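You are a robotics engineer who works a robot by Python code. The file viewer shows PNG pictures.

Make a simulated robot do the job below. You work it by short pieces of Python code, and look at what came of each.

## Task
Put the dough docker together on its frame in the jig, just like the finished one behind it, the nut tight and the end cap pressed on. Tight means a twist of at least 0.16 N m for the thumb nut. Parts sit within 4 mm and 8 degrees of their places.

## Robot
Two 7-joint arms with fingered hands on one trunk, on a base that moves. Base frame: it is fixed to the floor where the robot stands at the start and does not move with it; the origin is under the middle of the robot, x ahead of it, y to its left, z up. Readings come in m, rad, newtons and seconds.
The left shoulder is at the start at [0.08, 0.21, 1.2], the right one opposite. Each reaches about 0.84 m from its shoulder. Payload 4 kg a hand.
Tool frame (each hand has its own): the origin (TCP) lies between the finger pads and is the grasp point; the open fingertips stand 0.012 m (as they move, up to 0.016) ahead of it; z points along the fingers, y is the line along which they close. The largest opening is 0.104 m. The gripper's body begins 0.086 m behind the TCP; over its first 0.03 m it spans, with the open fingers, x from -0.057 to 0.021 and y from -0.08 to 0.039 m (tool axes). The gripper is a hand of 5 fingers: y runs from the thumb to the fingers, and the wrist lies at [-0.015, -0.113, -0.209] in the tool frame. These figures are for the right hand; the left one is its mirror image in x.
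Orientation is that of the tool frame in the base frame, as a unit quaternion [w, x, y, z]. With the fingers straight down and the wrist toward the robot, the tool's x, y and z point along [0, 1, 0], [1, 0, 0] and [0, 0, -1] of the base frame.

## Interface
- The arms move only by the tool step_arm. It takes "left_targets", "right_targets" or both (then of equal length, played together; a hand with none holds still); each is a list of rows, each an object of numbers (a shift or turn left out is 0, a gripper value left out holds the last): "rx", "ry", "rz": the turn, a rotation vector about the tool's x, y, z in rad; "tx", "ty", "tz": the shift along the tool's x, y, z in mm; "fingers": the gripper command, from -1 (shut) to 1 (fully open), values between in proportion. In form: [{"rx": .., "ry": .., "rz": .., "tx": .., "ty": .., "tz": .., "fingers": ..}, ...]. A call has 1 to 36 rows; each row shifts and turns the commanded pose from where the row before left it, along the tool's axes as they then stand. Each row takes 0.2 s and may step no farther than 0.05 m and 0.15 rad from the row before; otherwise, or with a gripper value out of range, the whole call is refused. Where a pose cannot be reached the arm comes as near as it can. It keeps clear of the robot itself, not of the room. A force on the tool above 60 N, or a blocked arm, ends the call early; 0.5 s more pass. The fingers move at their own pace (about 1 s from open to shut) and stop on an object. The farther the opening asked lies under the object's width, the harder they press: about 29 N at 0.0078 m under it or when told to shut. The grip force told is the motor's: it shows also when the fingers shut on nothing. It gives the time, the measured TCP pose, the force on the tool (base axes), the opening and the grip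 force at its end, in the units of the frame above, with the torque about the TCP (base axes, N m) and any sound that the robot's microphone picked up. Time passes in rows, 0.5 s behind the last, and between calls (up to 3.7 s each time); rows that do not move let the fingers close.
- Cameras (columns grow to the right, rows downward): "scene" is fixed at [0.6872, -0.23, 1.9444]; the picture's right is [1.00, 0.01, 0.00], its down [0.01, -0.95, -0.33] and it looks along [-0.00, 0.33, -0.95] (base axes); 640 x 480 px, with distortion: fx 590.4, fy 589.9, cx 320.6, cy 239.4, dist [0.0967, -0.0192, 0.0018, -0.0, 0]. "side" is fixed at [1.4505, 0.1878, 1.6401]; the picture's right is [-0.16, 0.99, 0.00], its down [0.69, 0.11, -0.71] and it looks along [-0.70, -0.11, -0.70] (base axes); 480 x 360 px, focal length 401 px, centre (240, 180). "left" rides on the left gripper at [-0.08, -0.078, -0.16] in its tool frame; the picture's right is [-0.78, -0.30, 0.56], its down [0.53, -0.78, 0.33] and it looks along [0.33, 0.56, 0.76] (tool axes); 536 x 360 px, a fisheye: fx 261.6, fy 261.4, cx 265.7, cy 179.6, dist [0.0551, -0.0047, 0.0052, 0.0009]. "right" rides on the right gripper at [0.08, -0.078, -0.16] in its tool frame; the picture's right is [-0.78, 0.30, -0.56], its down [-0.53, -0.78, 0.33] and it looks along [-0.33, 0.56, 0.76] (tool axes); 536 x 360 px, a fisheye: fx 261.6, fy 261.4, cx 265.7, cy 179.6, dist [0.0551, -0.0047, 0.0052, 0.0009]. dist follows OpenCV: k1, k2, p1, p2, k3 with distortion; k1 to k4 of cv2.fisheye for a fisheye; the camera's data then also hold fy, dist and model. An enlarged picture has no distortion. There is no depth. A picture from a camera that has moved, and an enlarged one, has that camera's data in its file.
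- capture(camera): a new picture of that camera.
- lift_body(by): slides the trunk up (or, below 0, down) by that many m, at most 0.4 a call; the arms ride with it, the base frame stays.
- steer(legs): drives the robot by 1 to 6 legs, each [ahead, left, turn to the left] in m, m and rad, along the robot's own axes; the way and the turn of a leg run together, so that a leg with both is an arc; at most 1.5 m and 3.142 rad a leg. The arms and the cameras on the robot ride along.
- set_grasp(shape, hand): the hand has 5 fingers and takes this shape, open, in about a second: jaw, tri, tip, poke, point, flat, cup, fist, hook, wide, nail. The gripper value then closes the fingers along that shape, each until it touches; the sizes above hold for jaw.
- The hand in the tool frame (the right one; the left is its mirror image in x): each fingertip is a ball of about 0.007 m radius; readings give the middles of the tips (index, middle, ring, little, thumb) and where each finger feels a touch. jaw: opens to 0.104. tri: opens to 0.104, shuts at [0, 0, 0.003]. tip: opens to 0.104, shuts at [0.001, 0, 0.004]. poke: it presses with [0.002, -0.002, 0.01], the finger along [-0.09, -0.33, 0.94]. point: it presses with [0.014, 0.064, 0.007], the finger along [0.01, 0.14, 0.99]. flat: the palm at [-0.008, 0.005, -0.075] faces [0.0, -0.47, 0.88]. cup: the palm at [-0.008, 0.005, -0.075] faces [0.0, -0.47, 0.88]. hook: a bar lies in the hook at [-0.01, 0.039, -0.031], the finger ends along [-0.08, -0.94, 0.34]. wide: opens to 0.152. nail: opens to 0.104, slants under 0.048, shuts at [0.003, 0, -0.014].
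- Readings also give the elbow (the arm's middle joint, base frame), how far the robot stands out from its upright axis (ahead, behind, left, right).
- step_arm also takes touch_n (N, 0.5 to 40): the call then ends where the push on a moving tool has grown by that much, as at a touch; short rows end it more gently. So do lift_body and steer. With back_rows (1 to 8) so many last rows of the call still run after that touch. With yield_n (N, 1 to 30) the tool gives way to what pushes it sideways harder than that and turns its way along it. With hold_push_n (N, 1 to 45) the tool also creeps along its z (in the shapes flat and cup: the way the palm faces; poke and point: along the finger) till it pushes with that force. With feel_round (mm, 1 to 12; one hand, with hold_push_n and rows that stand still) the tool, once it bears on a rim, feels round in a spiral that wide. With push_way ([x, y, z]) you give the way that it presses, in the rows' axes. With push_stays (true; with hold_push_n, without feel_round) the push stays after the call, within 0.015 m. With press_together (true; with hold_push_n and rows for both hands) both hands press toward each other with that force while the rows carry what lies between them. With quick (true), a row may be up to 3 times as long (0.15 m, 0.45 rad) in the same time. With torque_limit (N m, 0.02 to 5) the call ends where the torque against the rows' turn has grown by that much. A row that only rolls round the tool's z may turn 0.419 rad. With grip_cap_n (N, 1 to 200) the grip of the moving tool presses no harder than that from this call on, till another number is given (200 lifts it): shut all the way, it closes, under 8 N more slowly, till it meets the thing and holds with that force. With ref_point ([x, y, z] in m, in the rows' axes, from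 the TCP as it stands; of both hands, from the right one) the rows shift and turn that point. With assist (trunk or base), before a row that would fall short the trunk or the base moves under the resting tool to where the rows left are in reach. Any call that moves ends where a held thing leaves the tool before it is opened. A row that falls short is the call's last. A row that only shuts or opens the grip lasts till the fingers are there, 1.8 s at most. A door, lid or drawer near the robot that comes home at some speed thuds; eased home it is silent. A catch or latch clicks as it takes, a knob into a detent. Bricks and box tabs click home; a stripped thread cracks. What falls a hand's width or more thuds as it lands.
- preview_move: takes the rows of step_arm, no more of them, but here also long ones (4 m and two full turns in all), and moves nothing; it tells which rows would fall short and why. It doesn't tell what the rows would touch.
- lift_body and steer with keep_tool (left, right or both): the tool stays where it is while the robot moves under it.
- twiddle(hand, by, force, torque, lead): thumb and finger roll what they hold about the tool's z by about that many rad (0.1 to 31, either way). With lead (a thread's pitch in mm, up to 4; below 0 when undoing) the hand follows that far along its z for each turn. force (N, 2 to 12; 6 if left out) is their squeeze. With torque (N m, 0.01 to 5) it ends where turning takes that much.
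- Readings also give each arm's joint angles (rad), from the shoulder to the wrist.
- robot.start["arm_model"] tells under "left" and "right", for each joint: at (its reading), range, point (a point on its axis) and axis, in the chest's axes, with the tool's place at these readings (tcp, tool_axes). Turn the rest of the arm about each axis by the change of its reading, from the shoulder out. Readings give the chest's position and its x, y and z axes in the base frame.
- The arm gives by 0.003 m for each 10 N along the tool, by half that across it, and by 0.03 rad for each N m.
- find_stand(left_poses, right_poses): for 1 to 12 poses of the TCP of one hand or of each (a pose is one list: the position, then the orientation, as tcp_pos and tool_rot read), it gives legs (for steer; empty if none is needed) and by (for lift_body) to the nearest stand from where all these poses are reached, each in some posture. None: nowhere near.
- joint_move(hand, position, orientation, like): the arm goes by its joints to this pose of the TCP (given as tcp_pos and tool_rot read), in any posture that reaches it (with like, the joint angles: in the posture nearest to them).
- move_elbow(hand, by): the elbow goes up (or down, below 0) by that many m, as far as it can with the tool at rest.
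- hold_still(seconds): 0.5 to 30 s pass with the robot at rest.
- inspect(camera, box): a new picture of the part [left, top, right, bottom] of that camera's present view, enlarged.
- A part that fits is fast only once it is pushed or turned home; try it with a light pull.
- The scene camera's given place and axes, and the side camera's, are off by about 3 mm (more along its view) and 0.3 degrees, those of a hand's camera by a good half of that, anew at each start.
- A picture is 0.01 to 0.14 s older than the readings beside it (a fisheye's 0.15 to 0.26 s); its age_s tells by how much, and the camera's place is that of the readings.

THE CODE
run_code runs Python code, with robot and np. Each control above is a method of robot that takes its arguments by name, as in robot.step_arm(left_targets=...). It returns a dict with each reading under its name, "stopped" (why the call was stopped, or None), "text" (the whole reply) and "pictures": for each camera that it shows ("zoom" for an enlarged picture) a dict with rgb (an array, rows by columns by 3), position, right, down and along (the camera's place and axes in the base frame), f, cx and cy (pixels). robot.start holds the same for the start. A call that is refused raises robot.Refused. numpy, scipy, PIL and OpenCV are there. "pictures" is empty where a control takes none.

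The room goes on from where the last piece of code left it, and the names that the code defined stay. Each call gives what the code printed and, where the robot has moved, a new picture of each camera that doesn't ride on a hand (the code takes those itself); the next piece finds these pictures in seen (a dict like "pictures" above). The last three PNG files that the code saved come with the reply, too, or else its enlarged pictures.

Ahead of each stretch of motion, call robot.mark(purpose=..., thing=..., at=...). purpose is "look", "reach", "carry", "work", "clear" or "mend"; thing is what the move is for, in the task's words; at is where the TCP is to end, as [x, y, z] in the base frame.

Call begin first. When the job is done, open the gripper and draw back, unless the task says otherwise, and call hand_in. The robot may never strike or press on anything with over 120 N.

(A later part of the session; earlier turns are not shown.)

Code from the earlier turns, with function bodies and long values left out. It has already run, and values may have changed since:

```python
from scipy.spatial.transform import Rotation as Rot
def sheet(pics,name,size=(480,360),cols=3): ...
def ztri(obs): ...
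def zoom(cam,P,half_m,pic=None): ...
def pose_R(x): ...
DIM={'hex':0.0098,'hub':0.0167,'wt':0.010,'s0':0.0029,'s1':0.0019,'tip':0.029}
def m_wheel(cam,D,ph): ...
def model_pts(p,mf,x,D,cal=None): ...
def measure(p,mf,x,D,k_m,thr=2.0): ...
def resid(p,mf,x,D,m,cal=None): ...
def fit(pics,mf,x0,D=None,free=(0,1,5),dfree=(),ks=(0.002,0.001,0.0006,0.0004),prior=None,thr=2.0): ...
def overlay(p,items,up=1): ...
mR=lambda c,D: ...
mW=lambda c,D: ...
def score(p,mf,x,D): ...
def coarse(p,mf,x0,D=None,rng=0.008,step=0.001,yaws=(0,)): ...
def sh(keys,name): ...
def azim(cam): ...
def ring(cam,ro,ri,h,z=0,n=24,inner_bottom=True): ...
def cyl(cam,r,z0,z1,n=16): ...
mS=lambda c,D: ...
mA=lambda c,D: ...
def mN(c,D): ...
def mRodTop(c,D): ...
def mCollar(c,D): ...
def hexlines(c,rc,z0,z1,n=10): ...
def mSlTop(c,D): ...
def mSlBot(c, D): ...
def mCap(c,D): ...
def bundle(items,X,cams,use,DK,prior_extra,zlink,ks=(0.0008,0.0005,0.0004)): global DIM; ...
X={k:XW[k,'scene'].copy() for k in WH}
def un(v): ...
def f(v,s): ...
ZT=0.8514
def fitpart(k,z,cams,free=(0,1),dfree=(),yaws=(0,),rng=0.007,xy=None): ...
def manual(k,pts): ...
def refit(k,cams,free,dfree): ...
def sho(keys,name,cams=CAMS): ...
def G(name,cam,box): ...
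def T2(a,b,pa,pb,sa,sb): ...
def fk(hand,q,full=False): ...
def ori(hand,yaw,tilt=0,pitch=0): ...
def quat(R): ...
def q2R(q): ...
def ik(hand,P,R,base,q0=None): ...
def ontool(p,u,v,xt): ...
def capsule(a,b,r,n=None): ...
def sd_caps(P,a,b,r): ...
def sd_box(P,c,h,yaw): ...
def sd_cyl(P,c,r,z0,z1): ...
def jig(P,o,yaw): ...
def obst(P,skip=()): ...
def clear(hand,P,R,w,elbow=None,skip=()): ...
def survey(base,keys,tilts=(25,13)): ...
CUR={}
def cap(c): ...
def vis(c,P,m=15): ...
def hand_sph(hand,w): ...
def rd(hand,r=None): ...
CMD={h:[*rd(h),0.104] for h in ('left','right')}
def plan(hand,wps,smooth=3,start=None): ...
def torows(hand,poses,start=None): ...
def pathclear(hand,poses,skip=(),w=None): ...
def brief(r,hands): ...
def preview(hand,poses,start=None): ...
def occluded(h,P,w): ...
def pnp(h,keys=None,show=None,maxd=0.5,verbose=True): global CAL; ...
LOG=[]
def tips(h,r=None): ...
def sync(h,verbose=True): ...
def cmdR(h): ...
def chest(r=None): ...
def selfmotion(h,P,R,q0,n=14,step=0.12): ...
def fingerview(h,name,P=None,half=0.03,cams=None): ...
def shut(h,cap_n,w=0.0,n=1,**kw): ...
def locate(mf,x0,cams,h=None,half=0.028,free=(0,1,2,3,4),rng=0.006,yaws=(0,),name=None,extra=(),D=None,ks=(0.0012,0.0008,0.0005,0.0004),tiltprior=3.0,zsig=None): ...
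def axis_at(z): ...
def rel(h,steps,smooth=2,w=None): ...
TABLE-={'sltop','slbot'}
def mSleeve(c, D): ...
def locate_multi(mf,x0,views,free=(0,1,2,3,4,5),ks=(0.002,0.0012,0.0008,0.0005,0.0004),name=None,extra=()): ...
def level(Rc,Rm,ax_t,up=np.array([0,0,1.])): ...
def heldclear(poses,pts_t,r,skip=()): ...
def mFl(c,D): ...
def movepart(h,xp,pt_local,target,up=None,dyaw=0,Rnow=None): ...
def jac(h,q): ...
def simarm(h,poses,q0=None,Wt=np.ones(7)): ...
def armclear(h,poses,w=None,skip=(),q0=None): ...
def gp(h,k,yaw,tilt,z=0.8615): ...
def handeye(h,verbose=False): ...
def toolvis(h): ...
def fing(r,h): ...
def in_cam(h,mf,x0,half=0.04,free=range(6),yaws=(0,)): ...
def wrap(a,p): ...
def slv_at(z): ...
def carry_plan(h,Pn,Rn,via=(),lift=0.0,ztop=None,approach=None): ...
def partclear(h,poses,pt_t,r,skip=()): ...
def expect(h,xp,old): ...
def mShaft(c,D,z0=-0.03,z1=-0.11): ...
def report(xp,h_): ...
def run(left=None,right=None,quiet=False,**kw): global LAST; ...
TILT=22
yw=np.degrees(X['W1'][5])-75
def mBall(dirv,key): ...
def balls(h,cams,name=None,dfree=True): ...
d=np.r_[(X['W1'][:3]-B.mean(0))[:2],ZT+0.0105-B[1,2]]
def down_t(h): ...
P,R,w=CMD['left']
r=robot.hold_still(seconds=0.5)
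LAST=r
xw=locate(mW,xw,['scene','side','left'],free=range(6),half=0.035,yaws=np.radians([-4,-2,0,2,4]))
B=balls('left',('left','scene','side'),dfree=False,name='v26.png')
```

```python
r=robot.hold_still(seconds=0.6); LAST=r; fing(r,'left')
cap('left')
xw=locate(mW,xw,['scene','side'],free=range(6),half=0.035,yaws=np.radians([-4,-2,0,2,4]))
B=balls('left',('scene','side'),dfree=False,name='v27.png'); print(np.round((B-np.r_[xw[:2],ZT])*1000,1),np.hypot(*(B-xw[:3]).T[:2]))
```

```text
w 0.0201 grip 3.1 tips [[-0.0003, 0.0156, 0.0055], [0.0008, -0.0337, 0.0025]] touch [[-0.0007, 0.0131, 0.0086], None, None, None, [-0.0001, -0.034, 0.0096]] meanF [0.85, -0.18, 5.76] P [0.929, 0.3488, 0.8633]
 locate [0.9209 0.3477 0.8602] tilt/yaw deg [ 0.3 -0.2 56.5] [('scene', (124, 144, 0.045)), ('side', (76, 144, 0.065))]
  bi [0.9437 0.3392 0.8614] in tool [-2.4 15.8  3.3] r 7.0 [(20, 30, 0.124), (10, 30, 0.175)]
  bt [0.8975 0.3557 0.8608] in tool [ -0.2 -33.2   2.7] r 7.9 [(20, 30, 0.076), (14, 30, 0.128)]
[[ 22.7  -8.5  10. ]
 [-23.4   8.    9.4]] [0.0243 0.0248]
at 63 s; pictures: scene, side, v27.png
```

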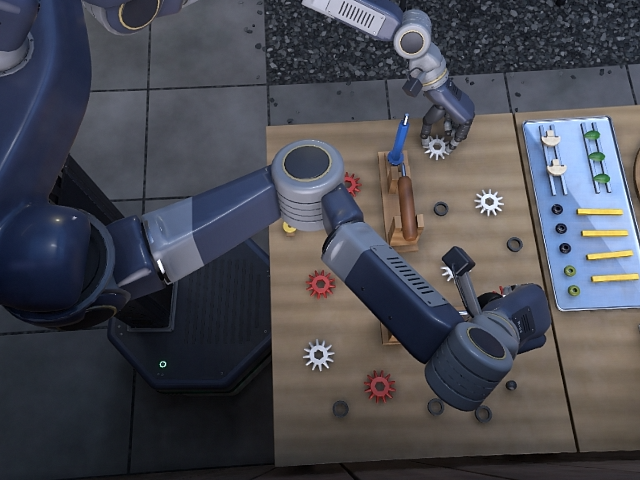

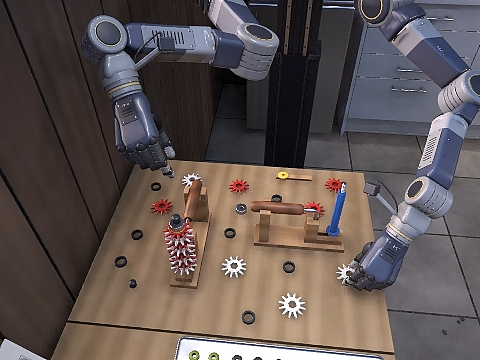

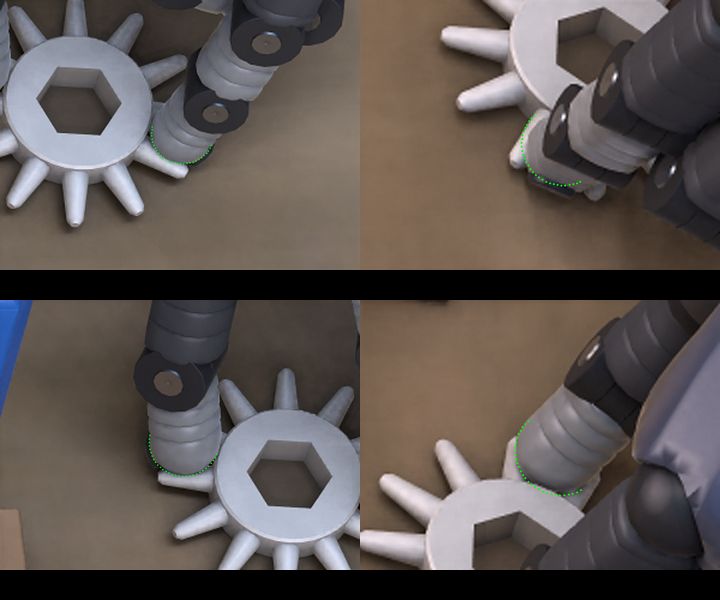

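```python
def state(h,xp,mf,cams=('scene','side'),name=None,show=True):
    Rc,C=pnp(h,verbose=False)
    xp=locate(mf,xp,list(cams),free=range(6),half=0.04,yaws=np.radians([-4,-2,0,2,4]),tiltprior=0.5,name=name)
    import io,contextlib
    with contextlib.redirect_stdout(io.StringIO()): B=balls(h,(h,)+tuple(c for c in cams if c!=h),dfree=False)
    L=(B-xp[:3])@pose_R(xp); print('  balls: radius',np.round(np.hypot(L[:,0],L[:,1])*1000,1),'over top face',np.round(L[:,2]*1000,1),'angle',np.round(np.degrees(np.arctan2(L[:,1],L[:,0])),1))
    return xp
CMD['left'][0]=rd('left')[0]; old=rd('left')
r=run(left=rel('left',[([0,0,0.016],0.005)]),quiet=True); fing(r,'left')
x0=expect('left',xw,old); x0[:3]+=rd('left')[1]@[0,0.004,0]
xw=state('left',x0,mW)
r=run(left=[tuple(CMD['left'])]*6,quiet=True); fing(r,'left')
xw=state('left',xw,mW,name='v28.png')
```

```text
t=64.8 stopped=stopped in row 5 (left hand): the held thing left the tool; the commanded pose is now the measured one
 left: P=[0.9282 0.3486 0.8731] P-cmd=[0. 0. 0.] rot-cmd=[0. 0. 0.] F=[-0.1, 0.1, 0.0] w=0.0057 grip=0.0 elbow=[0.5696, 0.578, 1.1278]
  w 0.0057 grip 0.0 tips [[-0.0014, 0.0041, 0.0043], [0.0001, -0.0177, 0.0031]] touch None meanF None P [0.9282, 0.3486, 0.8731]
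  coarse disagree [-0.0043 -0.0002 -0.0082] [0.0004 0.0004]
 locate [0.9165 0.3421 0.8688] tilt/yaw deg [-0.7 -2.  52.1] [('scene', (85, 144, 0.06)), ('side', (27, 144, 0.153))]
  balls: radius [16.7 11. ] over top face [0.4 1.8] angle [-51.2  75.7]
  w 0.0 grip 3.0 tips [[-0.0014, 0.0041, 0.0043], [0.0, -0.0085, 0.0025]] touch None meanF [-0.04, 0.15, 0.09] P [0.9282, 0.3487, 0.8731]
 locate [0.9182 0.3467 0.8603] tilt/yaw deg [-0.2 -0.3 53. ] [('scene', (107, 144, 0.029)), ('side', (80, 144, 0.056))]
  balls: radius [13.9  2.5] over top face [10.2 10.8] angle [-70.5 -35.2]
at 66 s; pictures: scene, side, v28.png
```

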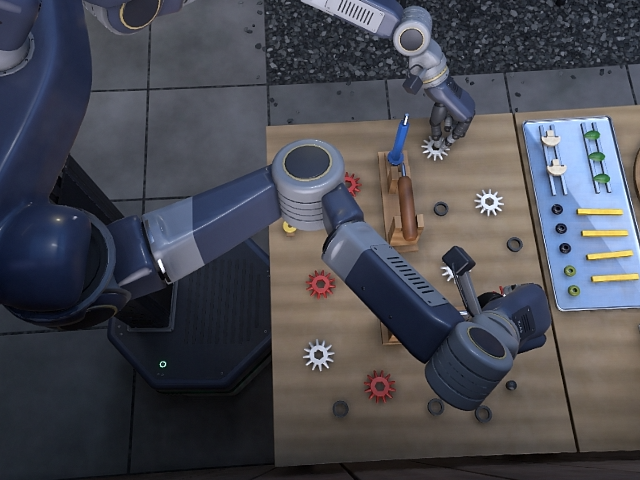

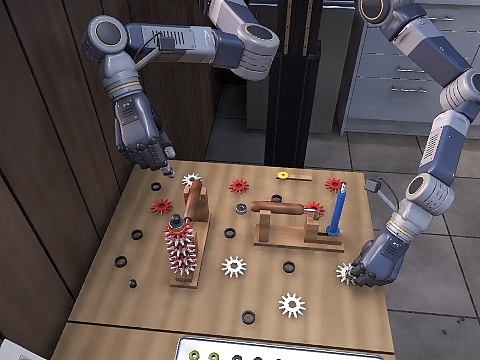

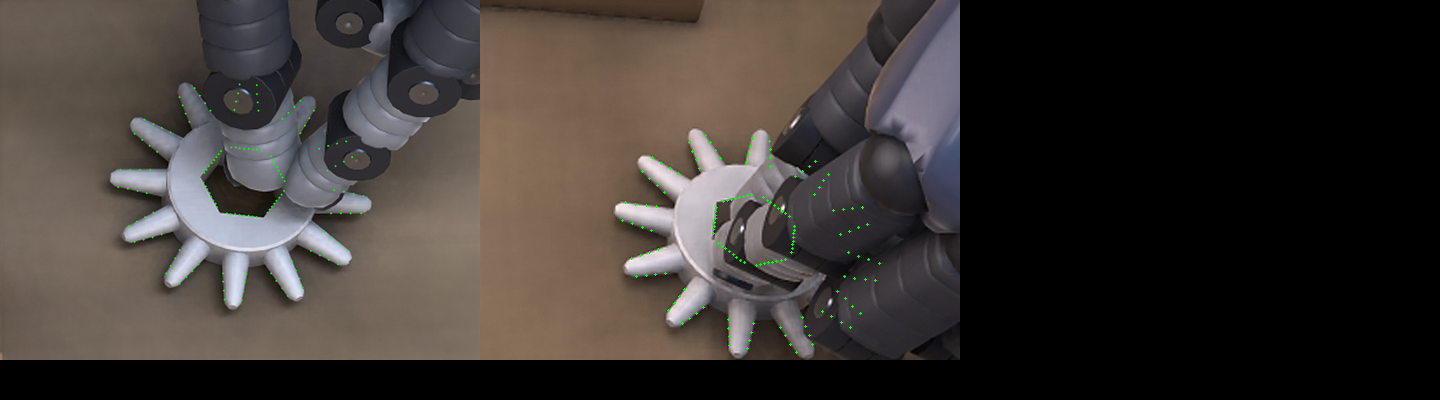

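```python
X['W1']=locate(mW,xw*[1,1,1,0,0,1],['scene','side'],free=(0,1,5),half=0.04)
sync('left',False)
yw=np.degrees(X['W1'][5])-75
B0=balls('left',('left','scene','side'),dfree=False)
Pv,Rv=toolvis('left'); BALL=np.array([-0.0006,-0.0005,0.003])
tgt,R=gp('left','W1',yw,TILT,z=ZT+0.0092); d=tgt-Pv; print(yw,tgt,d,clear('left',tgt,R,0.06))
P=CMD['left'][0]
pl=[(P+[0,0,0.002],CMD['left'][1],0.060)]+plan('left',[(P+d*[1,1,0]+[0,0,0.002],R,0.06,0.003)],smooth=1,start=[P+[0,0,0.002],CMD['left'][1],0.06])
pl+=plan('left',[(P+d+[0,0,0.0015],R,0.06,0.004)],smooth=1,start=pl[-1])
robot.mark(purpose='mend',thing='first white wheel',at=list(map(float,tgt)))
r=run(left=pl); fing(r,'left')
TABLE.add('W1'); Rc,C=pnp('left'); TABLE.discard('W1')
B=balls('left',('left','scene','side'),dfree=False); print(np.round((B-np.r_[X['W1'][:2],ZT])*1000,1),np.round((B.mean(0)-X['W1'][:3])*1000,1))
fingerview('left','v29.png',P=X['W1'][:3],half=0.05)
```

```text
locate [0.9182 0.3466 0.8603] tilt/yaw deg [-0.  -0.  53.1] [('scene', (103, 144, 0.042)), ('side', (81, 144, 0.077))]
  bi [0.9315 0.3425 0.8706] in tool [-2.5  3.6  3.2] r 7.0 [(12, 30, 0.139), (20, 30, 0.135), (16, 30, 0.133)]
  bt [0.9206 0.3476 0.8708] in tool [-1.1 -8.3  2.3] r 7.9 [(8, 30, 0.197), (18, 30, 0.137), (8, 30, 0.328)]
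-21.900027519563444 [0.9193 0.348  0.8632] [-0.0098  0.0011 -0.0095] (np.float64(0.02284703992707658), 'jig')
t=68.1 stopped=None
 left: P=[0.9177 0.3489 0.8661] P-cmd=[-0.7 -0.9  1. ] rot-cmd=[-1.6  0.7 -3.5] F=[-0.3, 0.2, 0.6] w=0.059 grip=0.1 elbow=[0.568, 0.5748, 1.1236]
  w 0.059 grip 0.1 tips [[0.0001, 0.0368, 0.0045], [-0.0003, -0.0383, 0.0033]] touch None meanF None P [0.9177, 0.3489, 0.8661]
 pnp left [ 0.08 -0.59  3.13 -0.42 -1.83 -1.32] sd [0.56 1.02 0.51 0.23 0.14 0.17] {'W1': 0.03, 'S2': 0.06, 'W2': 0.07, 'S4': 0.1}
  bi [0.9532 0.3323 0.8632] in tool [-0.4 37.8  4.8] r 7.0 [(5, 30, 0.257), (11, 30, 0.18), (14, 30, 0.156)]
  bt [0.8828 0.3614 0.8635] in tool [ -0.2 -38.4   4.2] r 7.9 [(6, 30, 0.222), (21, 30, 0.095), (27, 30, 0.037)]
[[ 35.1 -14.3  11.8]
 [-35.4  14.7  12.1]] [-0.2  0.2  3. ]
at 68 s; pictures: scene, side, v29.png
```

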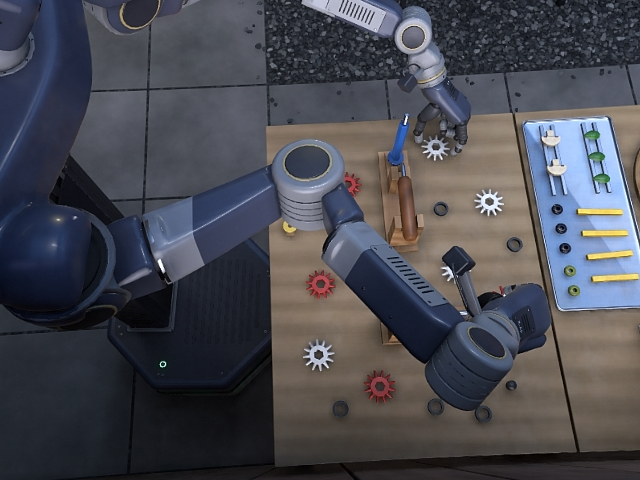

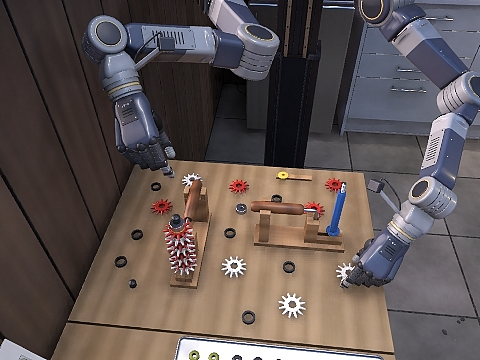

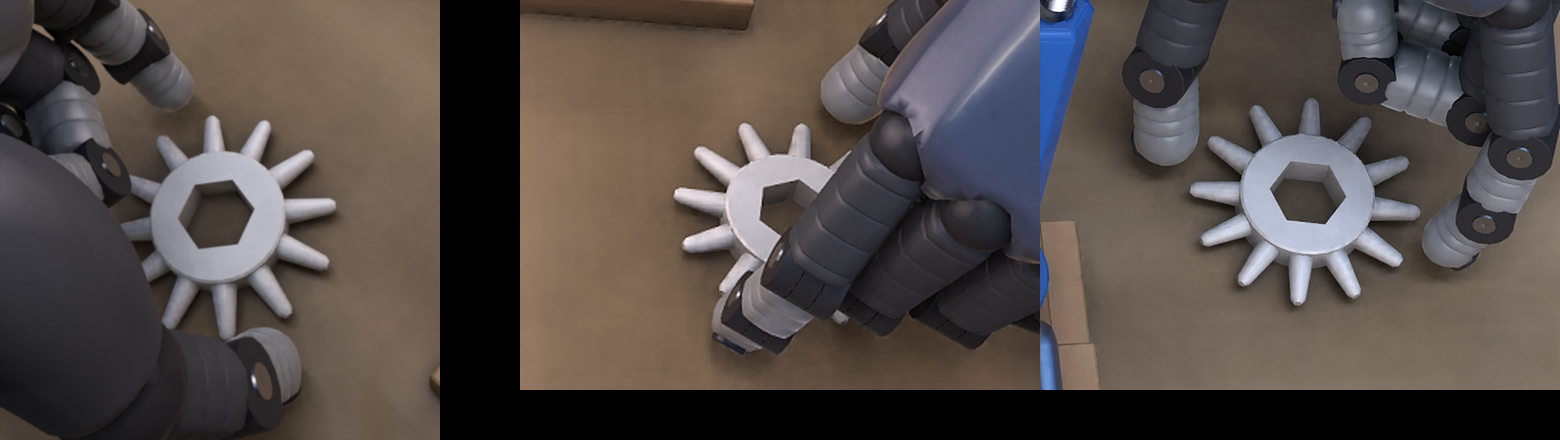

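```python
P,R,w=CMD['left']; P=P+[0.0002,-0.0002,-0.0033]
r=run(left=[(P,R,0.059),(P,R,0.059),(P,R,0.042),(P,R,0.042)],grip_cap_n=3,quiet=True); fing(r,'left')
xw=state('left',X['W1'],mW,name='v30.png')
```

```text
w 0.0434 grip 3.2 tips [[-0.001, 0.0258, 0.0042], [-0.0008, -0.0311, 0.0029]] touch [[-0.0002, 0.024, 0.0064], None, None, None, [0.0045, -0.0328, 0.0107]] meanF [-0.33, 0.48, 2.71] P [0.9181, 0.3485, 0.8625]
 locate [0.9165 0.3462 0.8604] tilt/yaw deg [ 0.  -0.3 52.5] [('scene', (131, 144, 0.036)), ('side', (78, 144, 0.072))]
  balls: radius [28.3 30.1] over top face [-1.1  0.3] angle [-74.7 104.9]
at 70 s; pictures: scene, side, v30.png
```

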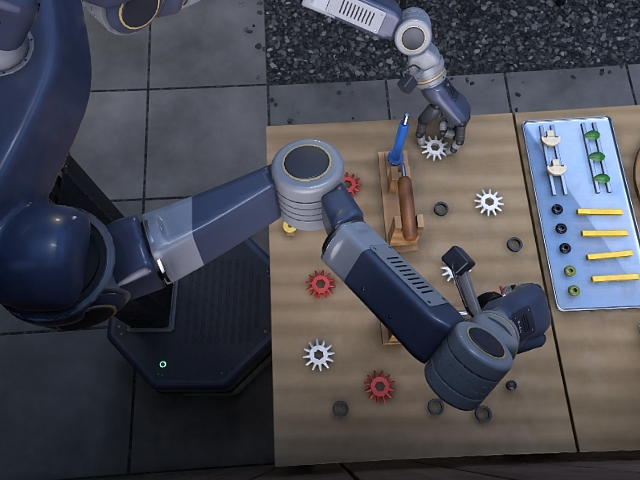

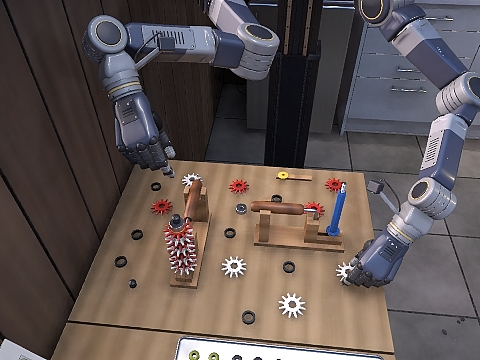

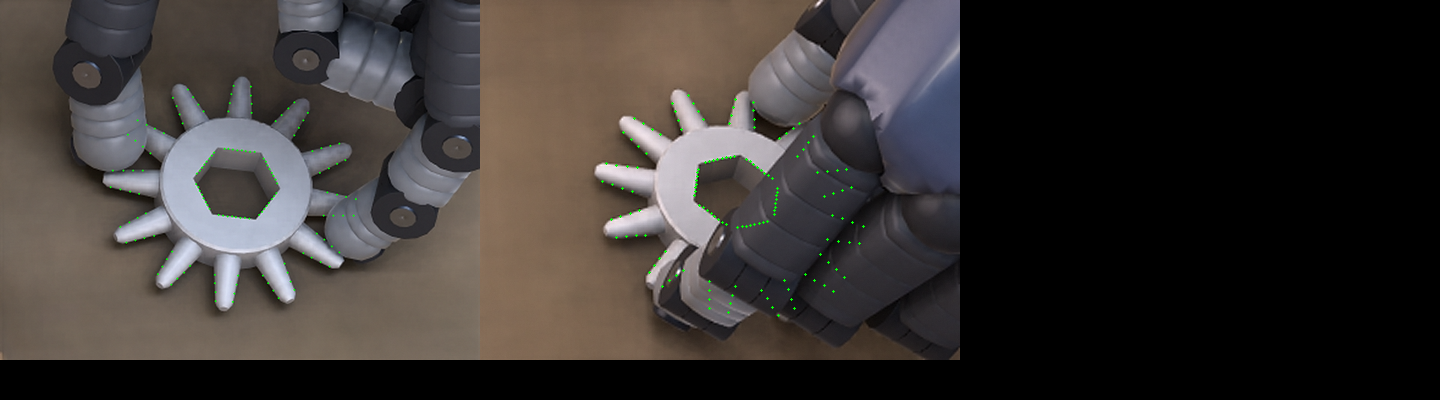

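```python
old=rd('left')
r=run(left=rel('left',[([0,0,0.017],0.005)]),quiet=True); fing(r,'left')
if not r['stopped']:
    xw=state('left',expect('left',xw,old),mW)
    r=run(left=[tuple(CMD['left'])]*6,quiet=True); fing(r,'left')
xw=state('left',xw,mW,name='v31.png')
```

```text
t=70.9 stopped=stopped in row 4 (left hand): the held thing left the tool; the commanded pose is now the measured one
 left: P=[0.9173 0.3494 0.8695] P-cmd=[0. 0. 0.] rot-cmd=[0. 0. 0.] F=[0.0, -0.6, 0.2] w=0.0414 grip=0.0 elbow=[0.5658, 0.5743, 1.1226]
  w 0.0414 grip 0.0 tips [[-0.0002, 0.0281, 0.0046], [0.0002, -0.0294, 0.0033]] touch None meanF None P [0.9173, 0.3494, 0.8695]
 locate [0.9171 0.3457 0.8604] tilt/yaw deg [ 0.  -0.2 53.3] [('scene', (133, 144, 0.046)), ('side', (83, 144, 0.034))]
  balls: radius [29.8 27.5] over top face [4.6 6.7] angle [-73.1 102.2]
at 71 s; pictures: scene, side, v31.png
```

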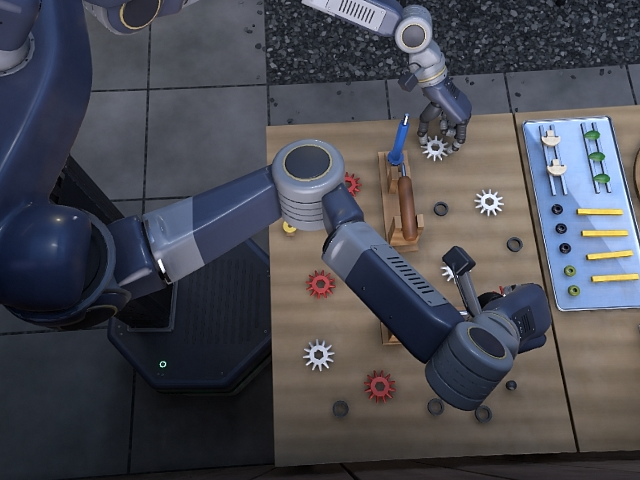

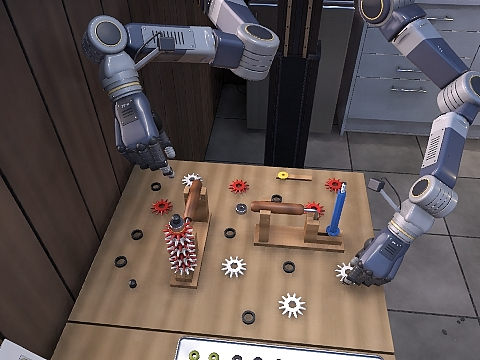

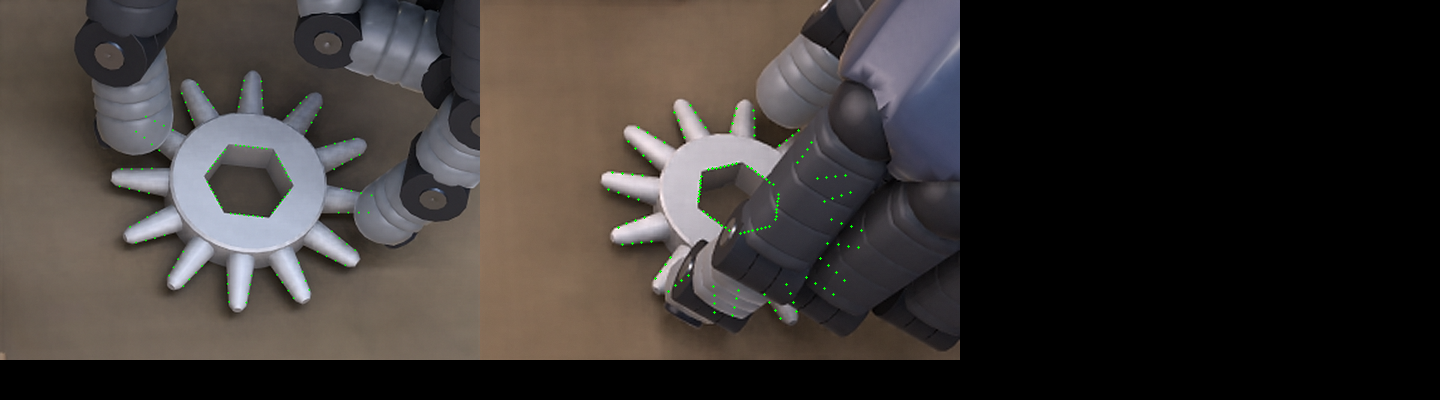

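```python
X['W1']=locate(mW,xw*[1,1,1,0,0,1],['scene','side'],free=(0,1,5),half=0.04); TABLE.add('W1')
sync('left',False)
robot.mark(purpose='mend',thing='first white wheel',at=[0.918,0.348,0.864])
r=run(left=rel('left',[([0,0,0.012],0.006)],smooth=1),quiet=True)
r=robot.set_grasp(shape='nail',hand='left'); LAST=r; fing(r,'left'); print(r['left_fingertips'])
P,R,_=CMD['left']
r=run(left=[(P,R,0.046)],quiet=True); fing(r,'left'); print(r['left_fingertips'])
Rc,C=pnp('left')
tp=tips('left')
sheet([zoom('scene',tp[1]+[0,0,0.004],0.02),zoom('scene',tp[0]+[0,0,0.004],0.02),zoom('scene',tp.mean(0)+[0,0.01,0.02],0.06),zoom('side',tp[1],0.02),zoom('side',tp[0],0.02),zoom('left',tp.mean(0),0.05,CUR['left'])],'v32.png',size=(600,450),cols=3)
```

```text
locate [0.917  0.3456 0.8604] tilt/yaw deg [ 0.  -0.  53.3] [('scene', (135, 144, 0.056)), ('side', (83, 144, 0.048))]
  w 0.1012 grip 0.1 tips [[-0.0002, 0.0567, 0.0029], [-0.0002, -0.0578, 0.0018]] touch None meanF None P [0.9181, 0.3495, 0.8799]
[[-0.0002, 0.0567, 0.0029], [0.008, -0.0037, -0.0467], [0.0249, -0.0074, -0.0544], [0.037, -0.0081, -0.0616], [-0.0002, -0.0578, 0.0018]]
  w 0.0464 grip 0.2 tips [[-0.0018, 0.0304, -0.0138], [-0.0015, -0.0309, -0.0136]] touch None meanF [-0.06, 0.15, 0.23] P [0.9181, 0.3495, 0.8799]
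[[-0.0018, 0.0304, -0.0138], [0.0091, -0.0038, -0.0473], [0.0249, -0.0074, -0.0544], [0.037, -0.0081, -0.0616], [-0.0015, -0.0309, -0.0136]]
 pnp left [ 0.12  0.74  3.81 -0.19  0.51  1.53] sd [0.22 0.45 0.22 0.11 0.07 0.07] {'W1': 0.04, 'R2': 0.13, 'S2': 0.05, 'W2': 0.08, 'W3': 0.06, 'S4': 0.08}
at 74 s; pictures: scene, side, v32.png
```

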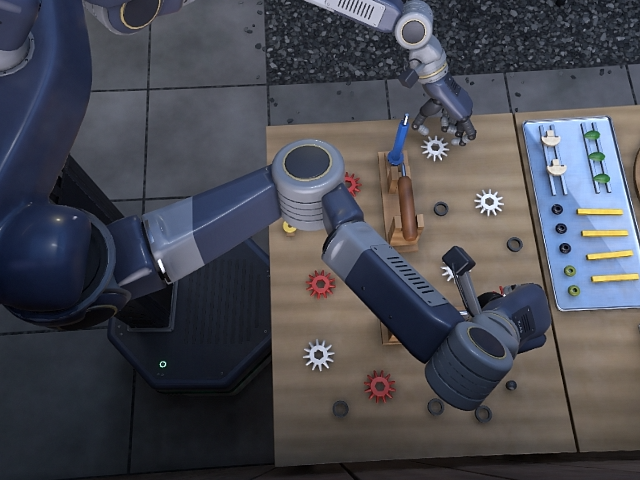

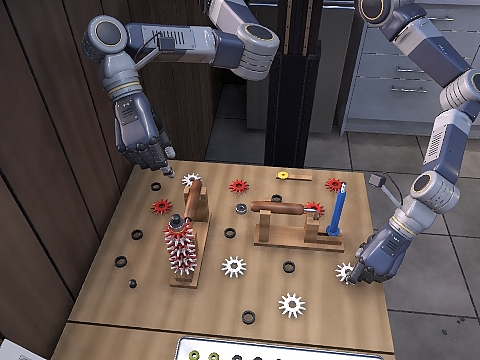

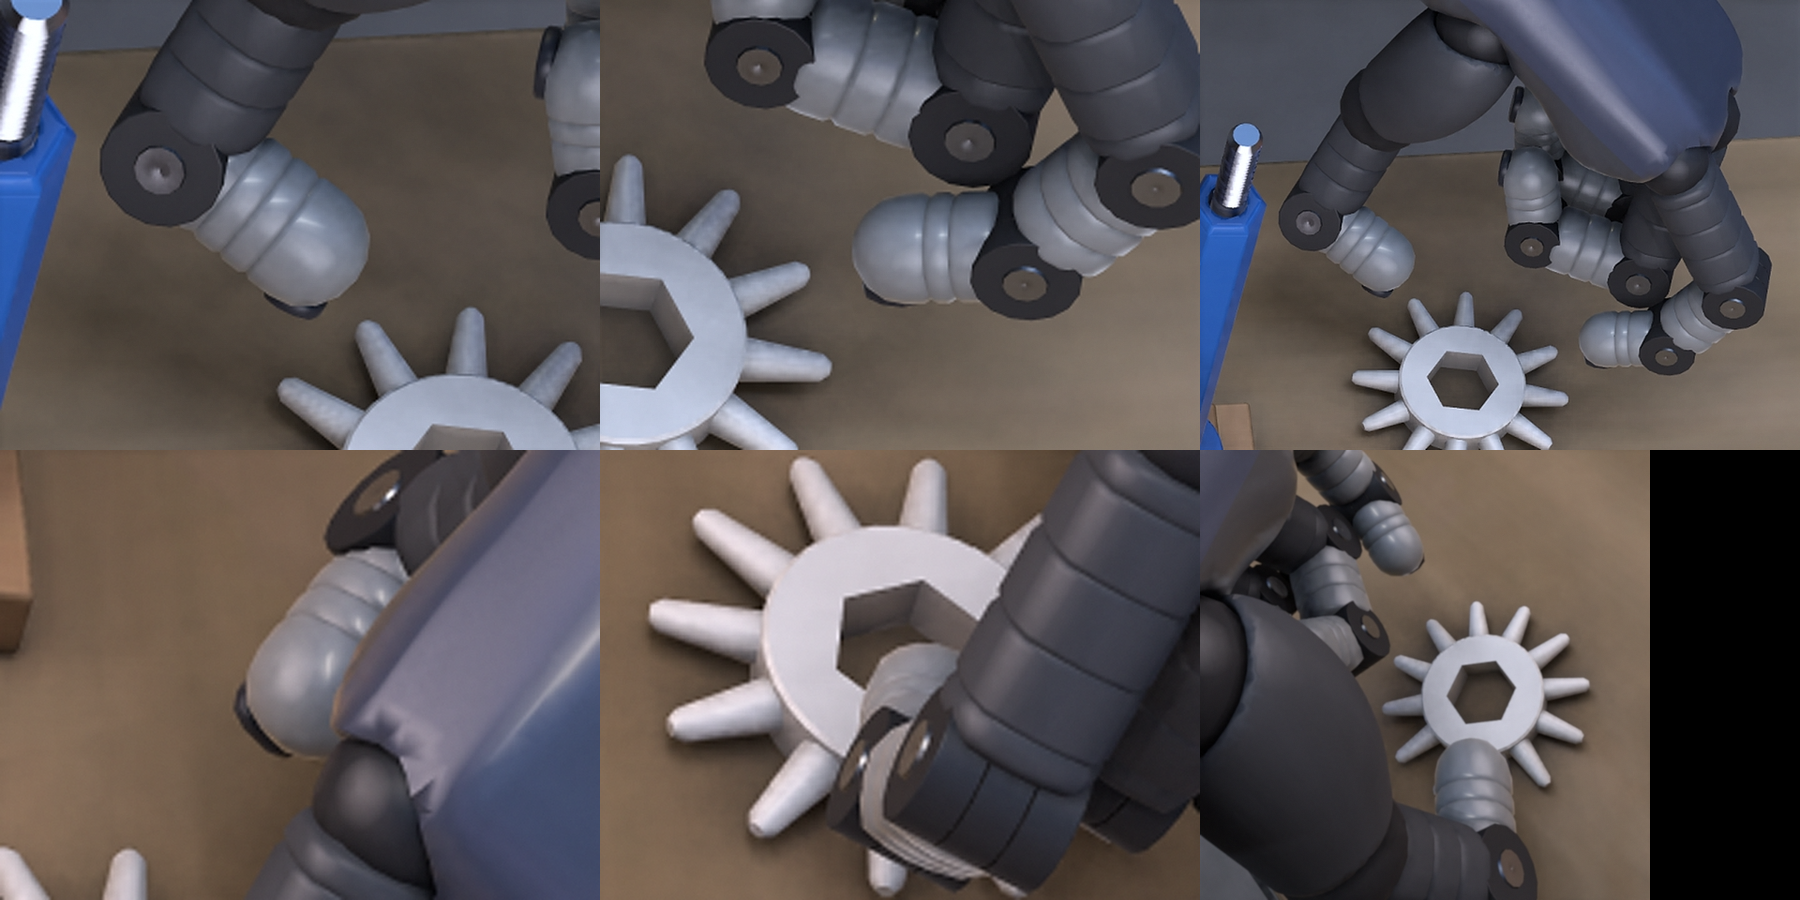

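```python
Pv,Rv=toolvis('left')
zs_=[zoom('scene',tp[1]+[0,0,0.004],0.02),zoom('scene',tp[0]+[0,0,0.004],0.02),zoom('scene',tp.mean(0)+[0,0.01,0.02],0.06),zoom('side',tp[1],0.02),zoom('side',tp[0],0.02),zoom('left',tp.mean(0),0.05,CUR['left'])]
def pick(i,u,v):
    z=zs_[i]; s=min(600/z['rgb'].shape[1],450/z['rgb'].shape[0]); return (z,(u-600*(i%3))/s,(v-450*(i//3))/s)
for n,o in [('mid DIP face',[pick(2,1532,246),pick(5,1371,630)]),('idx DIP face',[pick(1,1025,284),pick(4,862,762)]),('thumb IP face',[pick(0,160,171),pick(3,383,497),pick(5,1514,865)]),('idx PIP face',[pick(1,1155,187),pick(4,921,745),pick(5,1384,480)]),('mid PIP',[pick(1,968,142),pick(5,1348,530)])]:
    P,res=ztri(o); print(n,np.round(Rv.T@(P-Pv)*1000,1),np.round(res*1000,1))
B=balls('left',('left','scene'),dfree=False)
a=zoom('left',tp[0],0.014,CUR['left']); b=zoom('scene',tp[0]-[0.002,0,0.002],0.011); c=zoom('scene',tp[1]-[-0.002,0,0.002],0.011); d_=zoom('side',tp[1]-[0,0,0.002],0.011)
def grid(z,c0):
    pts=[]
    for xx in (-0.004,0.004):
        for yy in np.arange(-0.008,0.0081,0.002):
            for zz in np.arange(0,0.0121,0.002):
                if xx<0: pts.append(c0+Rv@[xx,yy,zz])
    return overlay(z,[np.array(pts),np.array([c0])],1)
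sheet([grid(b,B[0]),grid(c,B[1]),grid(a,B[0]),grid(d_,B[1])],'v33.png',size=(640,480),cols=2)
```

```text
mid DIP face [  2.    3.4 -31.2] [0.3 0.3]
idx DIP face [ -8.1  45.5 -20.5] [0.5 0.5]
thumb IP face [ -8.5 -52.2 -23. ] [0.2 0.6 0.6]
idx PIP face [ -6.3  48.9 -31. ] [10.5  2.1  9.8]
mid PIP [  1.5  32.  -30.3] [0.8 0.8]
  bi [0.9482 0.3397 0.894 ] in tool [ -1.5  30.3 -13.9] r 7.0 [(19, 30, 0.127), (17, 30, 0.082)]
  bt [0.8907 0.3625 0.8945] in tool [ -2.1 -31.5 -14.5] r 7.9 [(12, 30, 0.14), (18, 30, 0.092)]
at 74 s; pictures: v33.png
```

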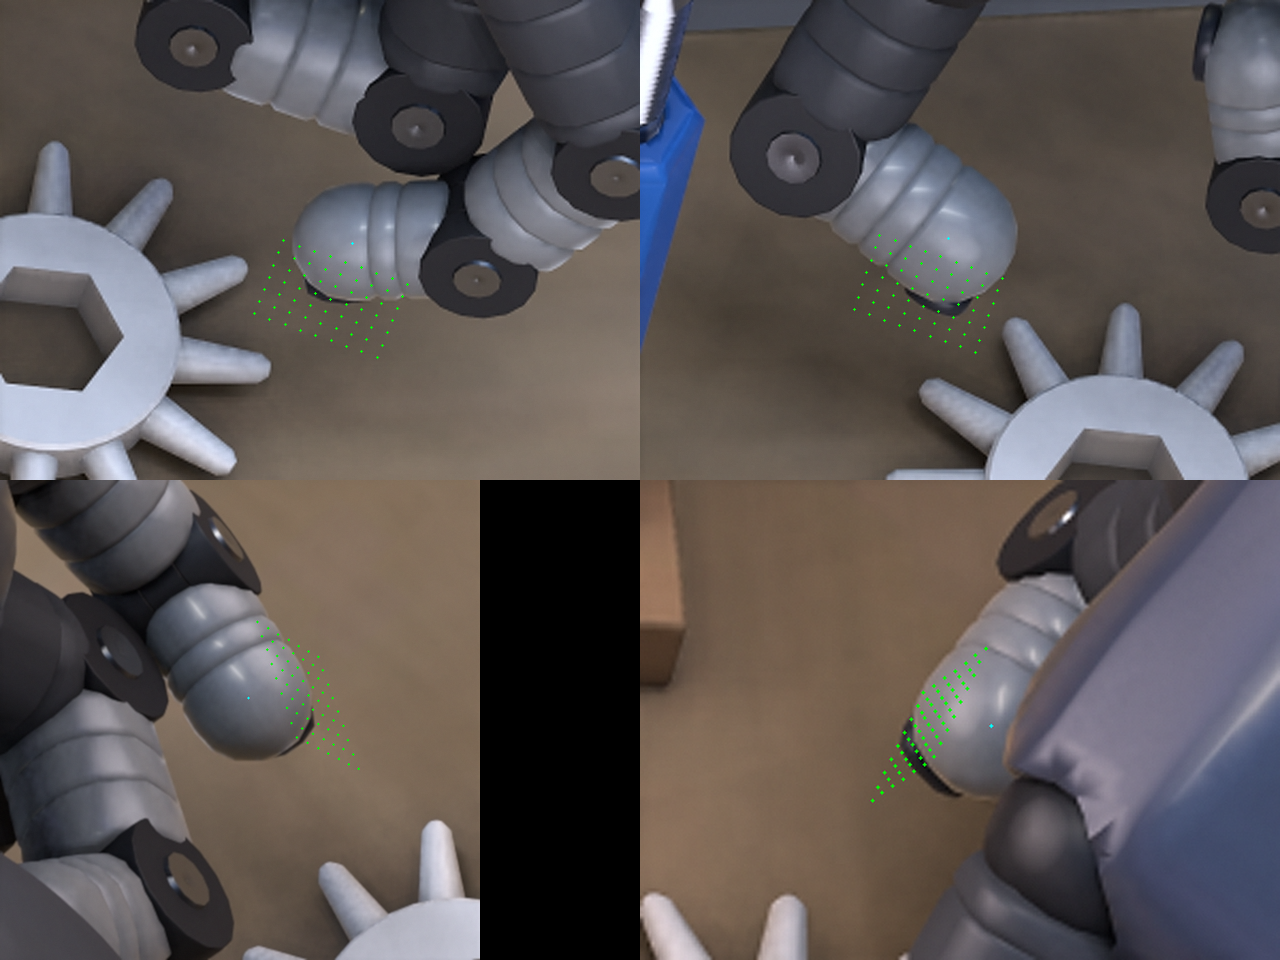

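```python
SHAPE={'left':'nail','right':'tip'}
def hand_sph(hand,w):
    h=w/2+0.0075; u=np.clip((0.070-w)/0.022,0,1) if SHAPE[hand]=='nail' else 0.0
    mix=lambda a,b:np.array(a)*(1-u)+np.array(b)*u; pip=0.036+0.009*min(w/0.104,1)
    it=mix([0,h,0.003],[0.0016,h,-0.0138]); idp=mix([0.002,0.55*h+0.45*pip+0.003,-0.011],[0.002,h+0.015,-0.0205]); ipp=mix([0.005,pip,-0.031],[0.005,0.040+0.35*h,-0.042])
    tt=mix([0,-h,0.003],[0.0018,-h,-0.014]); tip_=mix([0.001,-0.7*h-0.015,-0.018],[0.002,-h-0.021,-0.023]); tm=mix([0.003,-0.028-0.15*w,-0.045],[0.003,-0.03-0.4*h,-0.052])
    L=[capsule(it,idp,0.0072),capsule(idp,ipp,0.0085),capsule(ipp,[0.010,0.030,-0.073],0.010),capsule(tt,tip_,0.0082),capsule(tip_,tm,0.010),capsule(tm,[0.005,-0.03,-0.08],0.015)]
    for x,dz in ((-0.009,0),(-0.026,-0.007),(-0.041,-0.014)):
        L+=[capsule([x,-0.004,-0.047+dz],[x,0.003,-0.031+dz],0.0072),capsule([x,0.003,-0.031+dz],[x,0.032,-0.031+dz],0.0078),capsule([x,0.032,-0.031+dz],[x,0.028,-0.076+dz],0.010)]
    for x in (0.005,-0.018,-0.041): L.append(capsule([x,0.018,-0.085],[-0.015+0.6*(x+0.015),-0.05,-0.125],0.017))
    L+=[capsule([-0.015,-0.0714,-0.1533],[-0.015,-0.1135,-0.2093],0.045),np.array([[0.085,-0.086,-0.171,0.026]]),capsule([0.085,-0.086,-0.171],[0.02,-0.09,-0.175],0.012)]
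    A=np.vstack(L)
    if hand=='left': A[:,0]*=-1
    return A
NT={'left':np.array([[-0.0015,0.0303,-0.0139],[-0.0021,-0.0315,-0.0145]])}
NT['right']=NT['left']*[-1,1,1]
def lever_pose(h,xp,yaw,tilt,r_th=0.026,zt=0.0095):
    R=ori(h,yaw,tilt); u=np.array([np.cos(np.radians(yaw)),np.sin(np.radians(yaw)),0])
    return np.r_[xp[:2],ZT+zt]-u*r_th-R@NT[h][1],R
yw=np.degrees(X['W1'][5])-75
tgt,R=lever_pose('left',X['W1'],yw,25); print(tgt,clear('left',tgt,R,0.046))
A=hand_sph('left',0.046); Q=A[:,:3]@R.T+tgt; i=np.argsort(Q[:,2]-A[:,3]); print([(np.round(A[j,:3]*1000),round((Q[j,2]-A[j,3]-ZT)*1000,1)) for j in i[:14:2]])
Pv,Rv=toolvis('left'); d=tgt-Pv; P=CMD['left'][0]
pl=plan('left',[(P+d+[0,0,0.012],R,0.046,0.008)],smooth=2)
r=run(left=pl,quiet=True); fing(r,'left')
Rc,C=pnp('left'); B=balls('left',('left','scene'),dfree=False)
def ballrep(B,xp,yaw):
    L=(B-np.r_[xp[:2],ZT])@Rot.from_euler('z',yaw,degrees=True).as_matrix(); print('  along, across, height (index; thumb)',np.round(L*1000,1).tolist()); return L
L=ballrep(B,X['W1'],yw)
fingerview('left','v34.png',P=X['W1'][:3],half=0.05)
```

```text
[0.9206 0.3397 0.8469] (np.float64(0.021888482391257007), 'jig')
[(array([ -2., -30., -14.]), np.float64(0.7)), (array([ -2., -35., -16.]), np.float64(2.4)), (array([ -2., -39., -18.]), np.float64(4.0)), (array([ -2., -43., -19.]), np.float64(5.7)), (array([ -2.,  46., -20.]), np.float64(6.4)), (array([ -2., -47., -21.]), np.float64(7.3)), (array([ 26.,  32., -38.]), np.float64(8.9))]
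  w 0.0462 grip 0.0 tips [[-0.0018, 0.0304, -0.0138], [-0.0012, -0.0313, -0.0146]] touch None meanF None P [0.9198, 0.3407, 0.8586]
 pnp left [ 7.09  4.98  1.14 -0.69 -1.24 -2.32] sd [0.21 0.42 0.21 0.1  0.07 0.07] {'W1': 0.04, 'R2': 0.12, 'S2': 0.06, 'W2': 0.07, 'W3': 0.06, 'S4': 0.09}
  bi [0.9503 0.3338 0.8752] in tool [ -1.4  30.6 -13.8] r 7.0 [(19, 30, 0.105), (12, 30, 0.097)]
  bt [0.8933 0.356  0.8727] in tool [ -0.8 -30.6 -11.3] r 7.9 [(10, 30, 0.161), (18, 30, 0.104)]
  along, across, height (index; thumb) [[35.3, 1.3, 23.8], [-25.9, 0.8, 21.3]]
at 76 s; pictures: scene, side, v34.png
```

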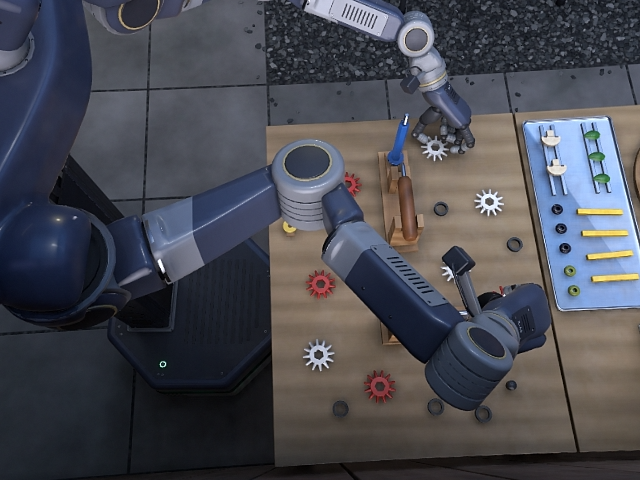

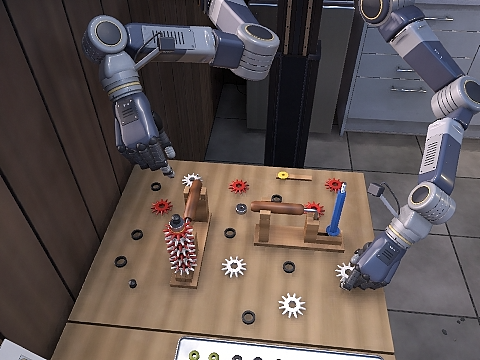

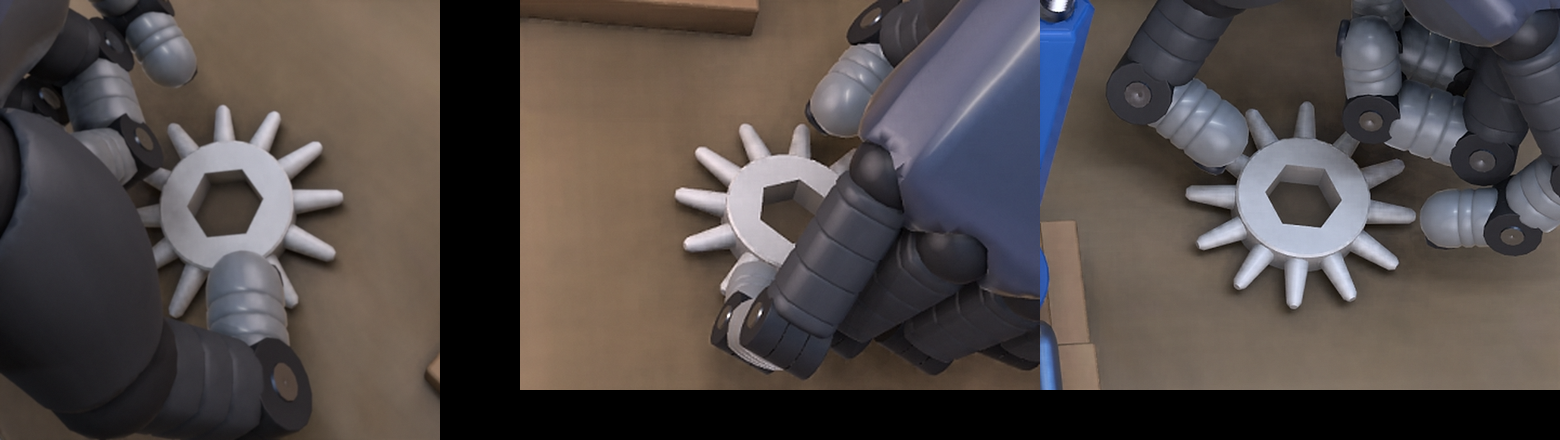

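```python
LOG.pop()
p_old=CUR['left']['position'].copy()
Rc,C=pnp('left'); print(CUR['left']['position']-p_old,CUR['left']['age_s']); Pv,Rv=toolvis('left'); print(Pv,rd('left')[0],tgt)
B=balls('left',('left','scene','side'),dfree=False,name='v35.png'); L=ballrep(B,X['W1'],yw); L=ballrep(NT['left']@Rv.T+Pv,X['W1'],yw)
```

```text
pnp left [ 7.1   4.97  1.15 -0.7  -1.25 -2.32] sd [0.21 0.42 0.21 0.1  0.07 0.07] {'W1': 0.04, 'R2': 0.12, 'S2': 0.06, 'W2': 0.08, 'W3': 0.06, 'S4': 0.09}
[0. 0. 0.] 0.227
[0.9202 0.3409 0.8621] [0.9198 0.3407 0.8586] [0.9206 0.3397 0.8469]
  bi [0.9498 0.332  0.8742] in tool [ -2.6  30.8 -12.1] r 7.0 [(2, 30, 0.213), (17, 30, 0.093), (9, 30, 0.26)]
  bt [0.8927 0.3558 0.873 ] in tool [ -1.2 -31.1 -11.4] r 7.9 [(10, 30, 0.178), (6, 30, 0.211), (24, 30, 0.059)]
  along, across, height (index; thumb) [[35.5, -0.5, 22.8], [-26.3, 0.5, 21.6]]
  along, across, height (index; thumb) [[35.0, 1.2, 23.9], [-26.8, 0.9, 24.7]]
at 76 s; pictures: v35.png
```

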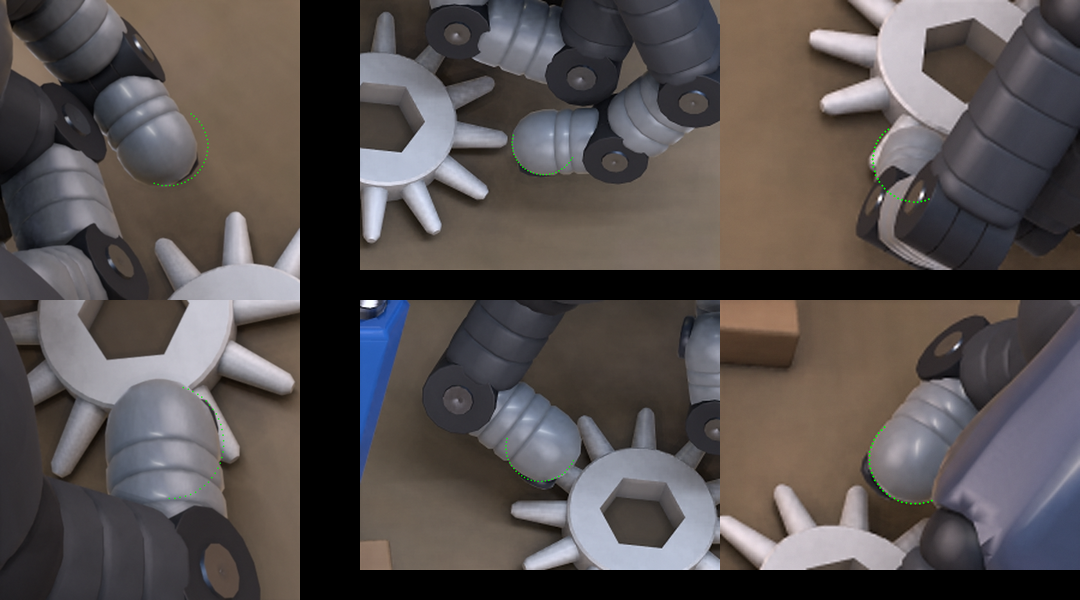

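```python
LOG.pop()
P,R,w=CMD['left']; lat=Rot.from_euler('z',yw,degrees=True).apply([0.0003,0.0,0])
r=run(left=[(P+lat-[0,0,dz],R,w) for dz in (0.005,0.009,0.0122,0.0122)],quiet=True); fing(r,'left'); print(r['left_ft_force'])
TABLE.discard('W1')
u=np.array([np.cos(np.radians(yw)),np.sin(np.radians(yw)),0]); th=np.radians(14); tv=np.cross(u,[0,0,1])*th
x0=np.r_[X['W1'][:3]+[0,0,0.004]-u*0.0025,tv[:2],X['W1'][5]]
cap('left'); xw=locate(mW,x0,['scene','side'],free=range(6),half=0.045,yaws=np.radians([-6,-3,0,3,6]),tiltprior=0.3,ks=(0.002,0.0012,0.0008,0.0005,0.0004))
sheet([overlay(zoom(c,xw[:3],0.045,CUR[c] if c=='left' else None),[(mW,xw,DIM)]) for c in ('left','scene','side')],'v36.png',size=(560,480),cols=3)
```

```text
w 0.0459 grip 0.1 tips [[-0.0018, 0.0304, -0.0138], [-0.0012, -0.0313, -0.0146]] touch [None, None, None, None, [-0.0002, -0.026, -0.008]] meanF None P [0.9199, 0.3413, 0.8474]
[0.0, 1.2, 0.8]
 locate [0.9158 0.3457 0.8632] tilt/yaw deg [ -4.3 -10.3  53.3] [('scene', (117, 144, 0.058)), ('side', (89, 144, 0.057))]
at 77 s; pictures: scene, side, v36.png
```

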